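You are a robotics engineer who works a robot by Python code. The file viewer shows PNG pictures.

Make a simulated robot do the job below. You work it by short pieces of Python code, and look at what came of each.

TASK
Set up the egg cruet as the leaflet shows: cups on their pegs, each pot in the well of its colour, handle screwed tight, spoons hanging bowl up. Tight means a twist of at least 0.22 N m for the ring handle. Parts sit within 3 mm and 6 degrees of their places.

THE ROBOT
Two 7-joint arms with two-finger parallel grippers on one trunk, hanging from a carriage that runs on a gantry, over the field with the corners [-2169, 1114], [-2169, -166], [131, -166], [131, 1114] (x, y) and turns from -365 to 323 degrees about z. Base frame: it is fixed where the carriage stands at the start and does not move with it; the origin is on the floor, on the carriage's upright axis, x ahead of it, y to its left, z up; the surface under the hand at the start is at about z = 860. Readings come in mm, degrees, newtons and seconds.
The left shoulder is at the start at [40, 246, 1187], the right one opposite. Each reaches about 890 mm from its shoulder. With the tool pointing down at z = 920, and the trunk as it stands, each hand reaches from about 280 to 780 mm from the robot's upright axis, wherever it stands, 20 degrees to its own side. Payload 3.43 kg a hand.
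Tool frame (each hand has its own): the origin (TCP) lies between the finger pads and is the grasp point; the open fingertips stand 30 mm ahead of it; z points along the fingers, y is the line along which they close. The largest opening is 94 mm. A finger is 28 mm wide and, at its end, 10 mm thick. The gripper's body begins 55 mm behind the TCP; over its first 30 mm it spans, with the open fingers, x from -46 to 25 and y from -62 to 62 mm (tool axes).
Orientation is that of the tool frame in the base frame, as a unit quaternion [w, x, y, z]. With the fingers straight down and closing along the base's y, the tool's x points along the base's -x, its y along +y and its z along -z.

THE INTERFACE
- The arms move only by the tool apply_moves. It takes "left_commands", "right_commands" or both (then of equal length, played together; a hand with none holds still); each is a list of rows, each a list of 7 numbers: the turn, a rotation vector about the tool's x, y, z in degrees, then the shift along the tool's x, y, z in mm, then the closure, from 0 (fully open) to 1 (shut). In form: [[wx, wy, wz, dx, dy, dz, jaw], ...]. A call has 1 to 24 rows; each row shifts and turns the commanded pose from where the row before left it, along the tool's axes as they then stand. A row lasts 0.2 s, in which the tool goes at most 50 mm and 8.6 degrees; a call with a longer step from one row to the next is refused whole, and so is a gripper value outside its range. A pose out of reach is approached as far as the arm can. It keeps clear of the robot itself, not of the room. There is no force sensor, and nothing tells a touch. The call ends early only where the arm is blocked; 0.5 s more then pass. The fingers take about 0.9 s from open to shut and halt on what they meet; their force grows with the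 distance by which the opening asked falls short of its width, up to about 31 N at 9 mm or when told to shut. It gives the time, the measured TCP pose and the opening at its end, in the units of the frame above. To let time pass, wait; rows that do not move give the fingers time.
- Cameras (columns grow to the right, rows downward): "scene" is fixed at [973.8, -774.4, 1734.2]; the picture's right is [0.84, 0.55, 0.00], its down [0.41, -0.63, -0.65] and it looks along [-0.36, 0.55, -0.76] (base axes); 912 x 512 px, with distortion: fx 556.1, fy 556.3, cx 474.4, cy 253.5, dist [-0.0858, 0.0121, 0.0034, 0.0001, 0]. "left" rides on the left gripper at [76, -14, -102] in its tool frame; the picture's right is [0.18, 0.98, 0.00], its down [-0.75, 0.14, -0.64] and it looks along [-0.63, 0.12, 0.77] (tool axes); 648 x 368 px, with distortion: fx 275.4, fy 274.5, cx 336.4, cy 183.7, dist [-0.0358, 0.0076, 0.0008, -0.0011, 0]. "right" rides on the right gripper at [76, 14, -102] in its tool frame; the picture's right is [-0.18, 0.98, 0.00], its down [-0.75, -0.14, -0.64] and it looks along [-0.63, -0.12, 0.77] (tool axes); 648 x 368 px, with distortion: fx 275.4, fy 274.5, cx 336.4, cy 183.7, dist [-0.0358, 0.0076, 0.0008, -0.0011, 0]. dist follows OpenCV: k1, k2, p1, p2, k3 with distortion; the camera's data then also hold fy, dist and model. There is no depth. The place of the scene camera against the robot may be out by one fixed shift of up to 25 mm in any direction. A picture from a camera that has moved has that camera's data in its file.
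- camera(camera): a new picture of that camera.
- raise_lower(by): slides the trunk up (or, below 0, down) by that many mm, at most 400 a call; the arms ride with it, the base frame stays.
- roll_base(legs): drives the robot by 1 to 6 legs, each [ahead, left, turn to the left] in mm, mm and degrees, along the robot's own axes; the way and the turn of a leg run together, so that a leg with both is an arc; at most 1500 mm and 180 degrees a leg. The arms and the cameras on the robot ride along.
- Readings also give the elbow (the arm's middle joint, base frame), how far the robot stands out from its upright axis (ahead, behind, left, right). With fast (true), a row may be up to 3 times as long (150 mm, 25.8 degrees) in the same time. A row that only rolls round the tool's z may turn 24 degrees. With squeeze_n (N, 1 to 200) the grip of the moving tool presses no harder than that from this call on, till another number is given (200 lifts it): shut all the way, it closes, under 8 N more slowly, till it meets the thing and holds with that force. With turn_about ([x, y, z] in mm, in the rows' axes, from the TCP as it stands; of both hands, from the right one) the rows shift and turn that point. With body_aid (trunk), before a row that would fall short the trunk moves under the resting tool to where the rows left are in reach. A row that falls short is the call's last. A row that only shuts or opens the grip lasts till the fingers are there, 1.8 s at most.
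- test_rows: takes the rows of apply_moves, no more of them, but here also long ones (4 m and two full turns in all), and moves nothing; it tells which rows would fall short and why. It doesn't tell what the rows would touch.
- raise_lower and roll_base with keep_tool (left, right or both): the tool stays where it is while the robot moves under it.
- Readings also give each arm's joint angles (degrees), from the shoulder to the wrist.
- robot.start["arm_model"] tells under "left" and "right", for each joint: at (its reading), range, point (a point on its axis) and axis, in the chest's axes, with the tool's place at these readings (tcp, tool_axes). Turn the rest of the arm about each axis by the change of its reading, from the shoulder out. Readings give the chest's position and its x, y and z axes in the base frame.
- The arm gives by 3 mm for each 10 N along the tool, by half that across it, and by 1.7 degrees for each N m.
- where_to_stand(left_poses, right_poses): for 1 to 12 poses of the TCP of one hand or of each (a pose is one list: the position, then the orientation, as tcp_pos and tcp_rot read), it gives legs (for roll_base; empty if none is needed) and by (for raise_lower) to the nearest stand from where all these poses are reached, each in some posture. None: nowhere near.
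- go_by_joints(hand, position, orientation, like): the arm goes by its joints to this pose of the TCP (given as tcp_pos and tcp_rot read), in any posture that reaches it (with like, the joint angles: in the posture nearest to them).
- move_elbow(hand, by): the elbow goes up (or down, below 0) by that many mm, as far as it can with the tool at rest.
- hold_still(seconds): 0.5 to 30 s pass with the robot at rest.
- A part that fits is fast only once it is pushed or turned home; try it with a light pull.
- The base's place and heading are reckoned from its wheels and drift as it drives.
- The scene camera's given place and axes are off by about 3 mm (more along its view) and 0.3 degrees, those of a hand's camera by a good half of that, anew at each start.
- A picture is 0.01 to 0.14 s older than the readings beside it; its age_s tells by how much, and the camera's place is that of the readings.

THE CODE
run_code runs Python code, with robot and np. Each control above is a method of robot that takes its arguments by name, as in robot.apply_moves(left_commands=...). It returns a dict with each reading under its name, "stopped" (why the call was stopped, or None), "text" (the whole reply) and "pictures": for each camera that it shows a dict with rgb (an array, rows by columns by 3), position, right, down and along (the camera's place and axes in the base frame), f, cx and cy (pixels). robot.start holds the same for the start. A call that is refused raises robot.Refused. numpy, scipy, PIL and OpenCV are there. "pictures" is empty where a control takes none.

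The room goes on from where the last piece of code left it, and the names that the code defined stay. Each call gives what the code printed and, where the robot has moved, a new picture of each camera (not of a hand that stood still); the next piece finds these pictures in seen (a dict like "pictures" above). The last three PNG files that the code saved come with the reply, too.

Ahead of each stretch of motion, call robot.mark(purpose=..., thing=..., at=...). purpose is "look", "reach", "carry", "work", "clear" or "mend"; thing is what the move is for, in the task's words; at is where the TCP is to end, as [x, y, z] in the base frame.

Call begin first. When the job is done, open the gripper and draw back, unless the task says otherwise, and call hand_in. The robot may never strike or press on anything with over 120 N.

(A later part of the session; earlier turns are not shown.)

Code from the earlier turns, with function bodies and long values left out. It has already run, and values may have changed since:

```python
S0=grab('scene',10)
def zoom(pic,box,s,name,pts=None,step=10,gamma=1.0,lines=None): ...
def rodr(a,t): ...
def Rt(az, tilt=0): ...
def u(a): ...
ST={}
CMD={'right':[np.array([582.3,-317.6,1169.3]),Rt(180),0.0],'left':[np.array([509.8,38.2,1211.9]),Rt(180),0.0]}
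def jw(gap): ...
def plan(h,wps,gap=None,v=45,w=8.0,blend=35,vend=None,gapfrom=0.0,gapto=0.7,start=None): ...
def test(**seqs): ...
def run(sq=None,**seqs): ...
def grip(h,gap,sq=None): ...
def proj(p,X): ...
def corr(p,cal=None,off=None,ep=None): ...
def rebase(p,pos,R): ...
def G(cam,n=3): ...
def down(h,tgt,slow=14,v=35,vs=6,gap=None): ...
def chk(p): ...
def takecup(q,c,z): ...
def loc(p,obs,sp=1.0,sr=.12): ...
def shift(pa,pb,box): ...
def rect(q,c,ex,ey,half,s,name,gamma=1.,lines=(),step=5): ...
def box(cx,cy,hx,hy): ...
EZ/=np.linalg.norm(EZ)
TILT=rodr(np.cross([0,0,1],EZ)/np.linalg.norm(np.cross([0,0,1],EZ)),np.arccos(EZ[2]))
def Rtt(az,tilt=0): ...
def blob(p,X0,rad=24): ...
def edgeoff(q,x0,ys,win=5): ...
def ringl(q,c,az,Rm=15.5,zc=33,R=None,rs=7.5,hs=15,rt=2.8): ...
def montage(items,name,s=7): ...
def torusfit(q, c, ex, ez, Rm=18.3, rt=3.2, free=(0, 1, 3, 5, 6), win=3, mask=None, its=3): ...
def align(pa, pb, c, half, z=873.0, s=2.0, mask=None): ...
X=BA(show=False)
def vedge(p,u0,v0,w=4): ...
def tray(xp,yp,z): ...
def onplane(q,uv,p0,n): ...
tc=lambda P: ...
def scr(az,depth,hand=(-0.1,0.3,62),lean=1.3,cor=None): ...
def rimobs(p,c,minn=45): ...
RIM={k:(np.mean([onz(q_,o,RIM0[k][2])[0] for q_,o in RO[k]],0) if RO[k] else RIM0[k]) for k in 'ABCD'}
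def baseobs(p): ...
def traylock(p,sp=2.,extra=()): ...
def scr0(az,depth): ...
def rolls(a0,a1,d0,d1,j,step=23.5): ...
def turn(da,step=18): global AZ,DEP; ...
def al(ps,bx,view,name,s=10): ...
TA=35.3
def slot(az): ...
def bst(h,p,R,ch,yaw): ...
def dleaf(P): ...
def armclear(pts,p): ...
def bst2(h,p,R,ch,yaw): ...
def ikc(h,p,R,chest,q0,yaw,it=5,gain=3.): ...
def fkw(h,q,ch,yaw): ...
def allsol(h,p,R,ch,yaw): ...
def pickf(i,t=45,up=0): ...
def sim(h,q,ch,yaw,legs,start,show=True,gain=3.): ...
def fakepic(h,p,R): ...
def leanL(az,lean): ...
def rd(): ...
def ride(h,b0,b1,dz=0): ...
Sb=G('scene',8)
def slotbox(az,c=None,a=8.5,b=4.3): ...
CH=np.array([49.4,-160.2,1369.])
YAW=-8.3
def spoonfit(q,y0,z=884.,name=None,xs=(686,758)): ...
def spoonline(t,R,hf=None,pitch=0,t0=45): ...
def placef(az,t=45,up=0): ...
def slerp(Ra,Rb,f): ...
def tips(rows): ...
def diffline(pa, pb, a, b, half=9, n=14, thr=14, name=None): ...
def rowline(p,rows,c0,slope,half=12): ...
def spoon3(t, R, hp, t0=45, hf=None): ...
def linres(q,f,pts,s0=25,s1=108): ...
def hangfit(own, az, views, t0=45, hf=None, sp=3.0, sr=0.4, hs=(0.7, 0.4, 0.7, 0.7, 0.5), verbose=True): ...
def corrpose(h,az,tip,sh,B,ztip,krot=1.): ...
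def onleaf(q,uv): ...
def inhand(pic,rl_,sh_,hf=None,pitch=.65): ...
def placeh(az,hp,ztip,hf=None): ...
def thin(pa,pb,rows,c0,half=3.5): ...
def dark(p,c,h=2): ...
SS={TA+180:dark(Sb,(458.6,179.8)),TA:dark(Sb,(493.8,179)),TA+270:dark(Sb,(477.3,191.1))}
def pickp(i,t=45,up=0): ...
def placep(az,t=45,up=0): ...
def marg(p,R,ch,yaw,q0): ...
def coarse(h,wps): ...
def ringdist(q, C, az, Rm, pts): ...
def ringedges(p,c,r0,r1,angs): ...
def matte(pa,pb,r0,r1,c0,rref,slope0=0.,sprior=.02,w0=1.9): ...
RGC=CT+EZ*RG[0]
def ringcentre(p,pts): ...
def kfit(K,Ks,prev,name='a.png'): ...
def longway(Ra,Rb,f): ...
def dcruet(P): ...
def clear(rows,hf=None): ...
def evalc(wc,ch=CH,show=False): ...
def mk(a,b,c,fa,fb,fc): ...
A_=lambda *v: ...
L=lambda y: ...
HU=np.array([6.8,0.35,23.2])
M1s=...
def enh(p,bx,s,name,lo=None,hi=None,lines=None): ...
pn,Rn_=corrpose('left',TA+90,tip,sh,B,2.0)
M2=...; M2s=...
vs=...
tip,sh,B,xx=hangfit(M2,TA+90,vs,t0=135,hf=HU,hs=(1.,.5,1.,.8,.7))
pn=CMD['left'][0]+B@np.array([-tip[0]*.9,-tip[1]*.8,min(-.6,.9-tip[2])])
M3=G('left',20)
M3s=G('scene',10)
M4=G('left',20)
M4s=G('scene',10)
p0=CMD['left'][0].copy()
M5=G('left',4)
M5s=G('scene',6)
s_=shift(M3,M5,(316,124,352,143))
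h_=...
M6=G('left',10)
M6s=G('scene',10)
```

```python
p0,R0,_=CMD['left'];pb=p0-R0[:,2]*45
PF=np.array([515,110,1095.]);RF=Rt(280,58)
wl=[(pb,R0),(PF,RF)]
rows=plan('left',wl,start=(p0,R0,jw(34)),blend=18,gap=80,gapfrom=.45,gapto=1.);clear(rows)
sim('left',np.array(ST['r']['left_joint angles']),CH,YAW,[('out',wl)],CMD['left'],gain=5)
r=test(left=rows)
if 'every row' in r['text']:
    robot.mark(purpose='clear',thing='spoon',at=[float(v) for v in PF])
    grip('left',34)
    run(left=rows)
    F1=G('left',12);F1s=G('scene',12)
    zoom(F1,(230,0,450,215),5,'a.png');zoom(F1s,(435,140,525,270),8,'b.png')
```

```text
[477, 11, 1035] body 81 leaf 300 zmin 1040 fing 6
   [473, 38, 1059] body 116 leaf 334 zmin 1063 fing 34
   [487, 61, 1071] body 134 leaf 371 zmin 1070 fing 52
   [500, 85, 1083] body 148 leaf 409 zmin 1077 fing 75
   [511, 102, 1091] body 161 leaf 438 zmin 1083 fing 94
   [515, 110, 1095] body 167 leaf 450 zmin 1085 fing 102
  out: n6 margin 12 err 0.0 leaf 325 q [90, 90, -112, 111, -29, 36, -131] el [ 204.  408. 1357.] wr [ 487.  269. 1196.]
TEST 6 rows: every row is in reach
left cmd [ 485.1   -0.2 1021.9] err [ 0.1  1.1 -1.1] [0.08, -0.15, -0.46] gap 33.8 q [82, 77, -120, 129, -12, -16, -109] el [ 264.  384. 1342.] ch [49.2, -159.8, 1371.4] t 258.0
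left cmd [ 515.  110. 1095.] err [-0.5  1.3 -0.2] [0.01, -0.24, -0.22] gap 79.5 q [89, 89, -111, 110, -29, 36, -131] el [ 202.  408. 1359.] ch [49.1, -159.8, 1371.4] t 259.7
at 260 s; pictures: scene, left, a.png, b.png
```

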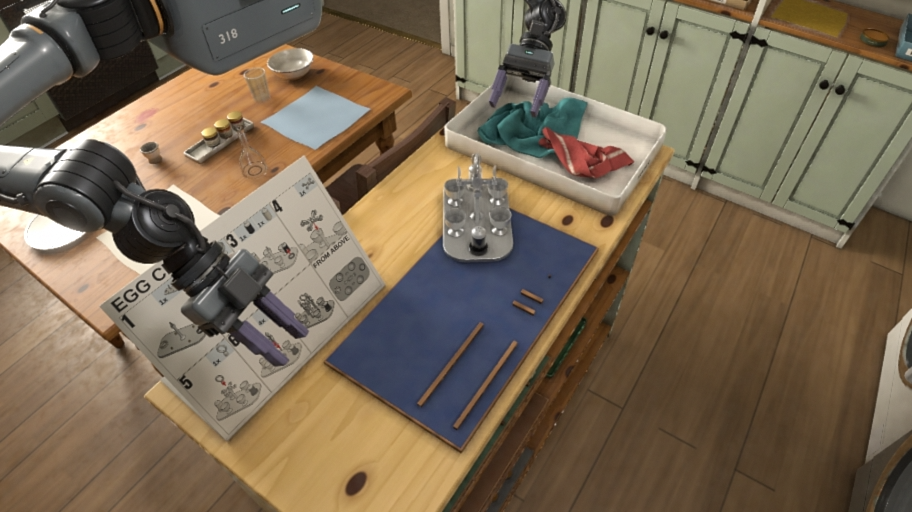

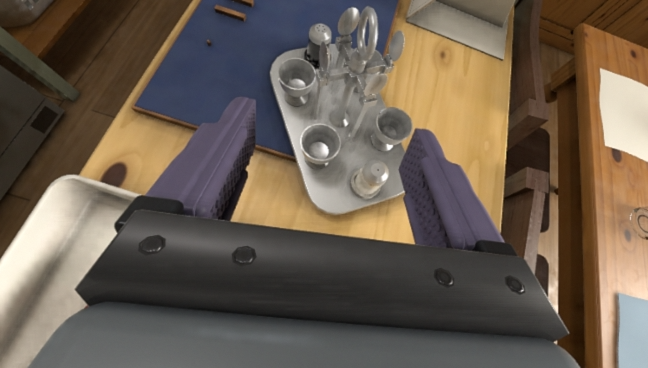

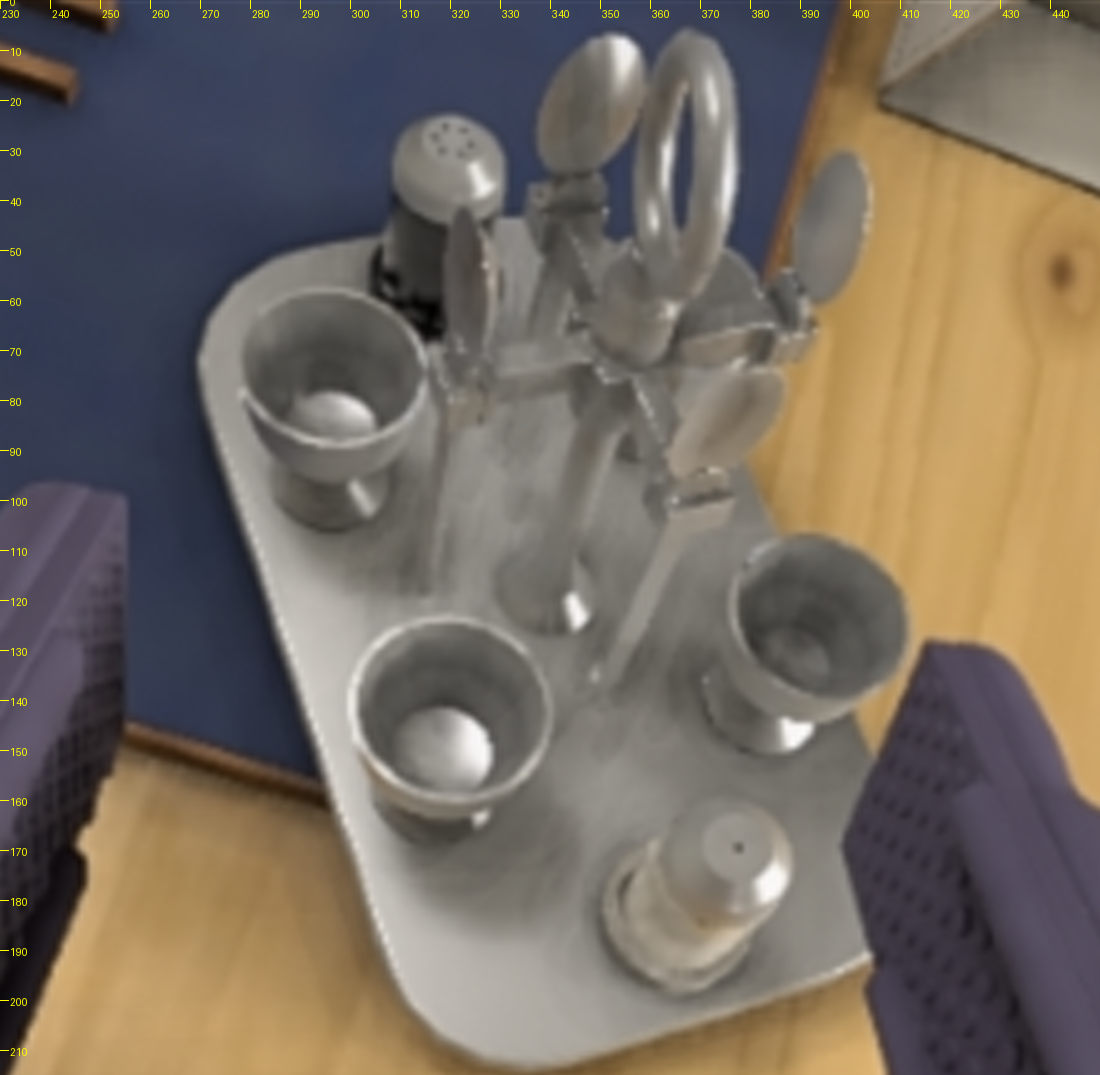

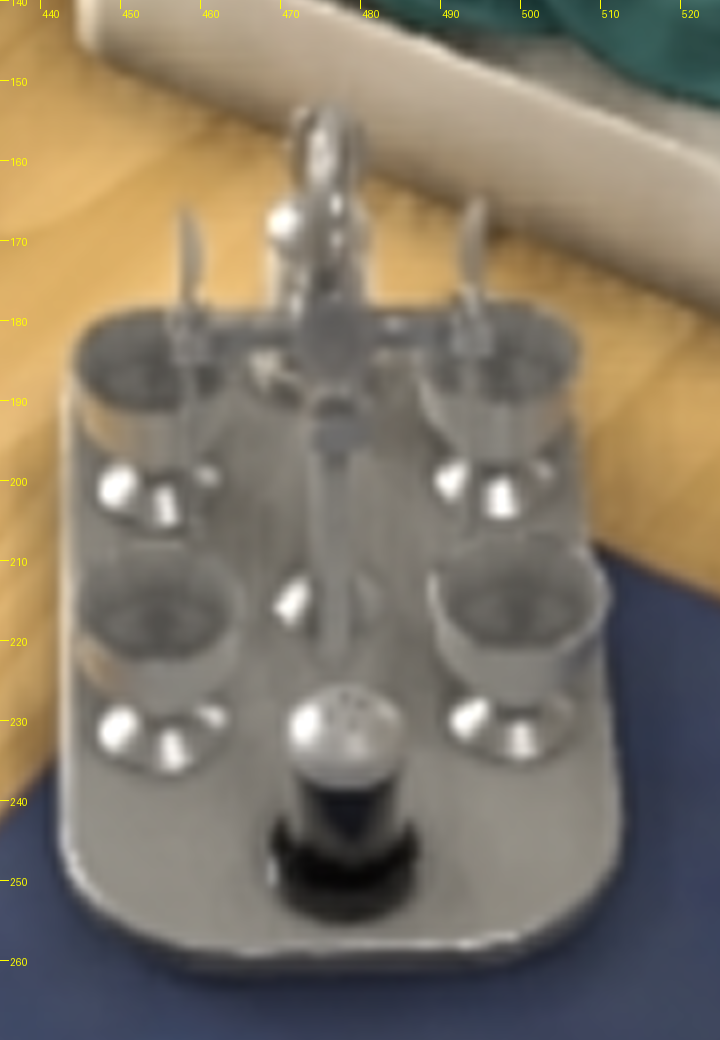

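```python
def spoonout(az):
    c=slot(az);er=TILT@u(az);et=TILT@u(az+90);a=np.linspace(0,2*np.pi,40)
    return [c+er*1.2+EZ*(21.3+16.6*np.cos(a))[:,None]+et*(11*np.sin(a))[:,None],np.array([c+et*3.5,c+et*3.5-EZ*83,c-EZ*88.4,c-et*3.5-EZ*83,c-et*3.5])]
Dz=rodr([0,0,1],np.radians(-1.6));RIM2={k:X['base']+Dz@(np.array(v)-X['base'])+[-.4,-.1,0] for k,v in RIM.items()}
ob=[(RIM2['B'],(319.9,141.6)),(RIM2['D'],(296.8,73.4)),(RIM2['A'],(393.6,125.3)),(RGC,(367.2,33.2))]
q=loc(F1,ob,sp=2.5,sr=.3)
zoom(F1,(265,0,420,160),7,'a.png',lines=[proj(q,L_) for k in range(4) for L_ in spoonout(TA+90*k)])
qs=corr(F1s);zoom(F1s,(448,145,505,230),13,'b.png',lines=[proj(qs,L_) for k in range(4) for L_ in spoonout(TA+90*k)],step=5)
for nm,bx in [('leaflet',(290,165,345,260)),('leaflet low',(200,380,300,435)),('tub',(590,110,670,215)),('board',(400,380,520,452)),('tray end',(440,240,515,265))]: print(nm,shift(S0,F1s,bx))
print('ring since release',shift(Sb,F1s,(474,162,480,176)))
```

```text
loc off [-1.15, 0.09, 0.05, 1.08, -0.3, -2.47] res [-0.6, 0.0, -0.0, -0.3, 1.5, -0.7, -0.1, 0.9]
leaflet [0.13, -0.05, 0.8]
leaflet low [0.0, 0.01, 0.83]
tub [-0.04, 0.01, 0.99]
board [0.0, -0.17, 0.71]
tray end [-1.13, -0.35, 0.89]
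ring since release [0.1, -0.22, 0.93]
at 260 s; pictures: a.png, b.png
```

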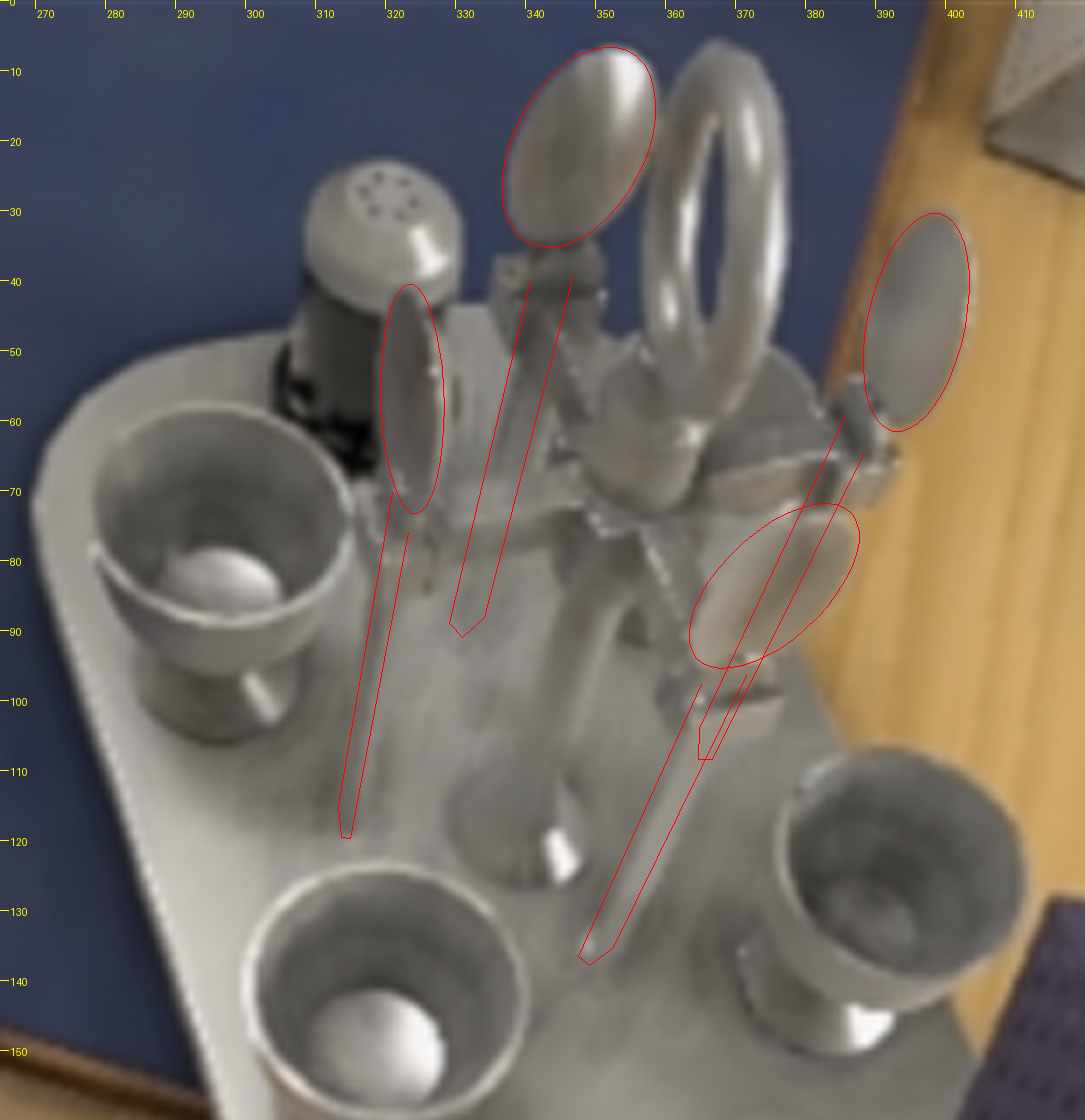

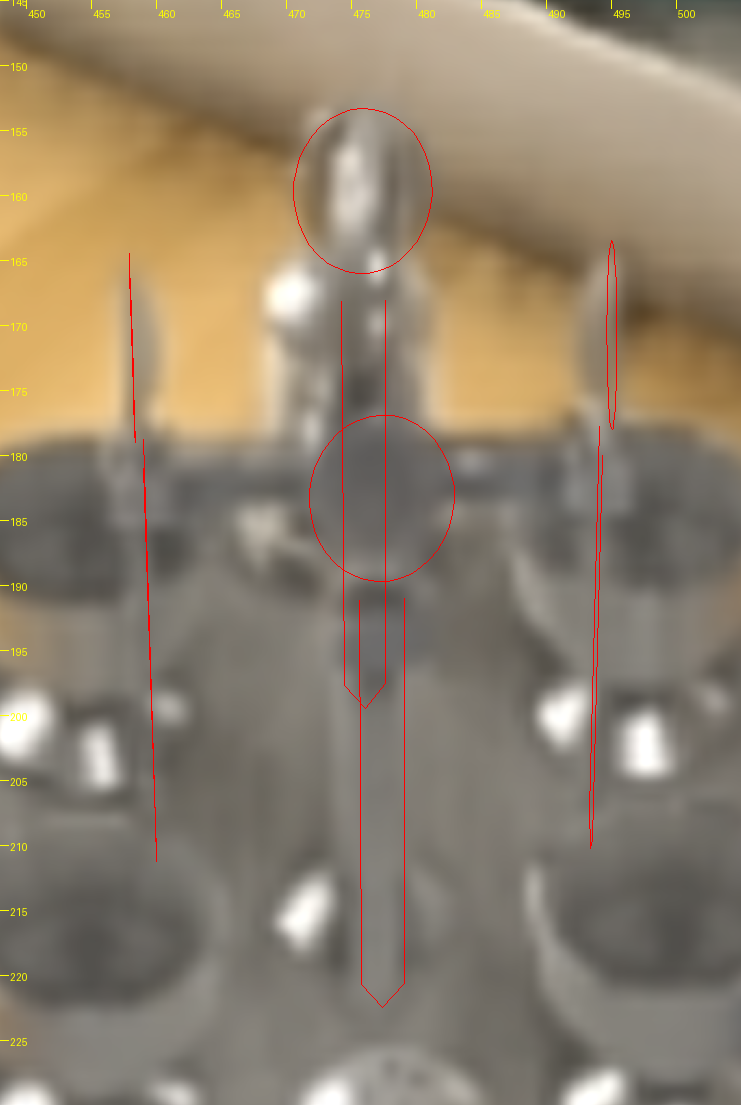

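Request:
hand_in()

```text
Handed in.
```

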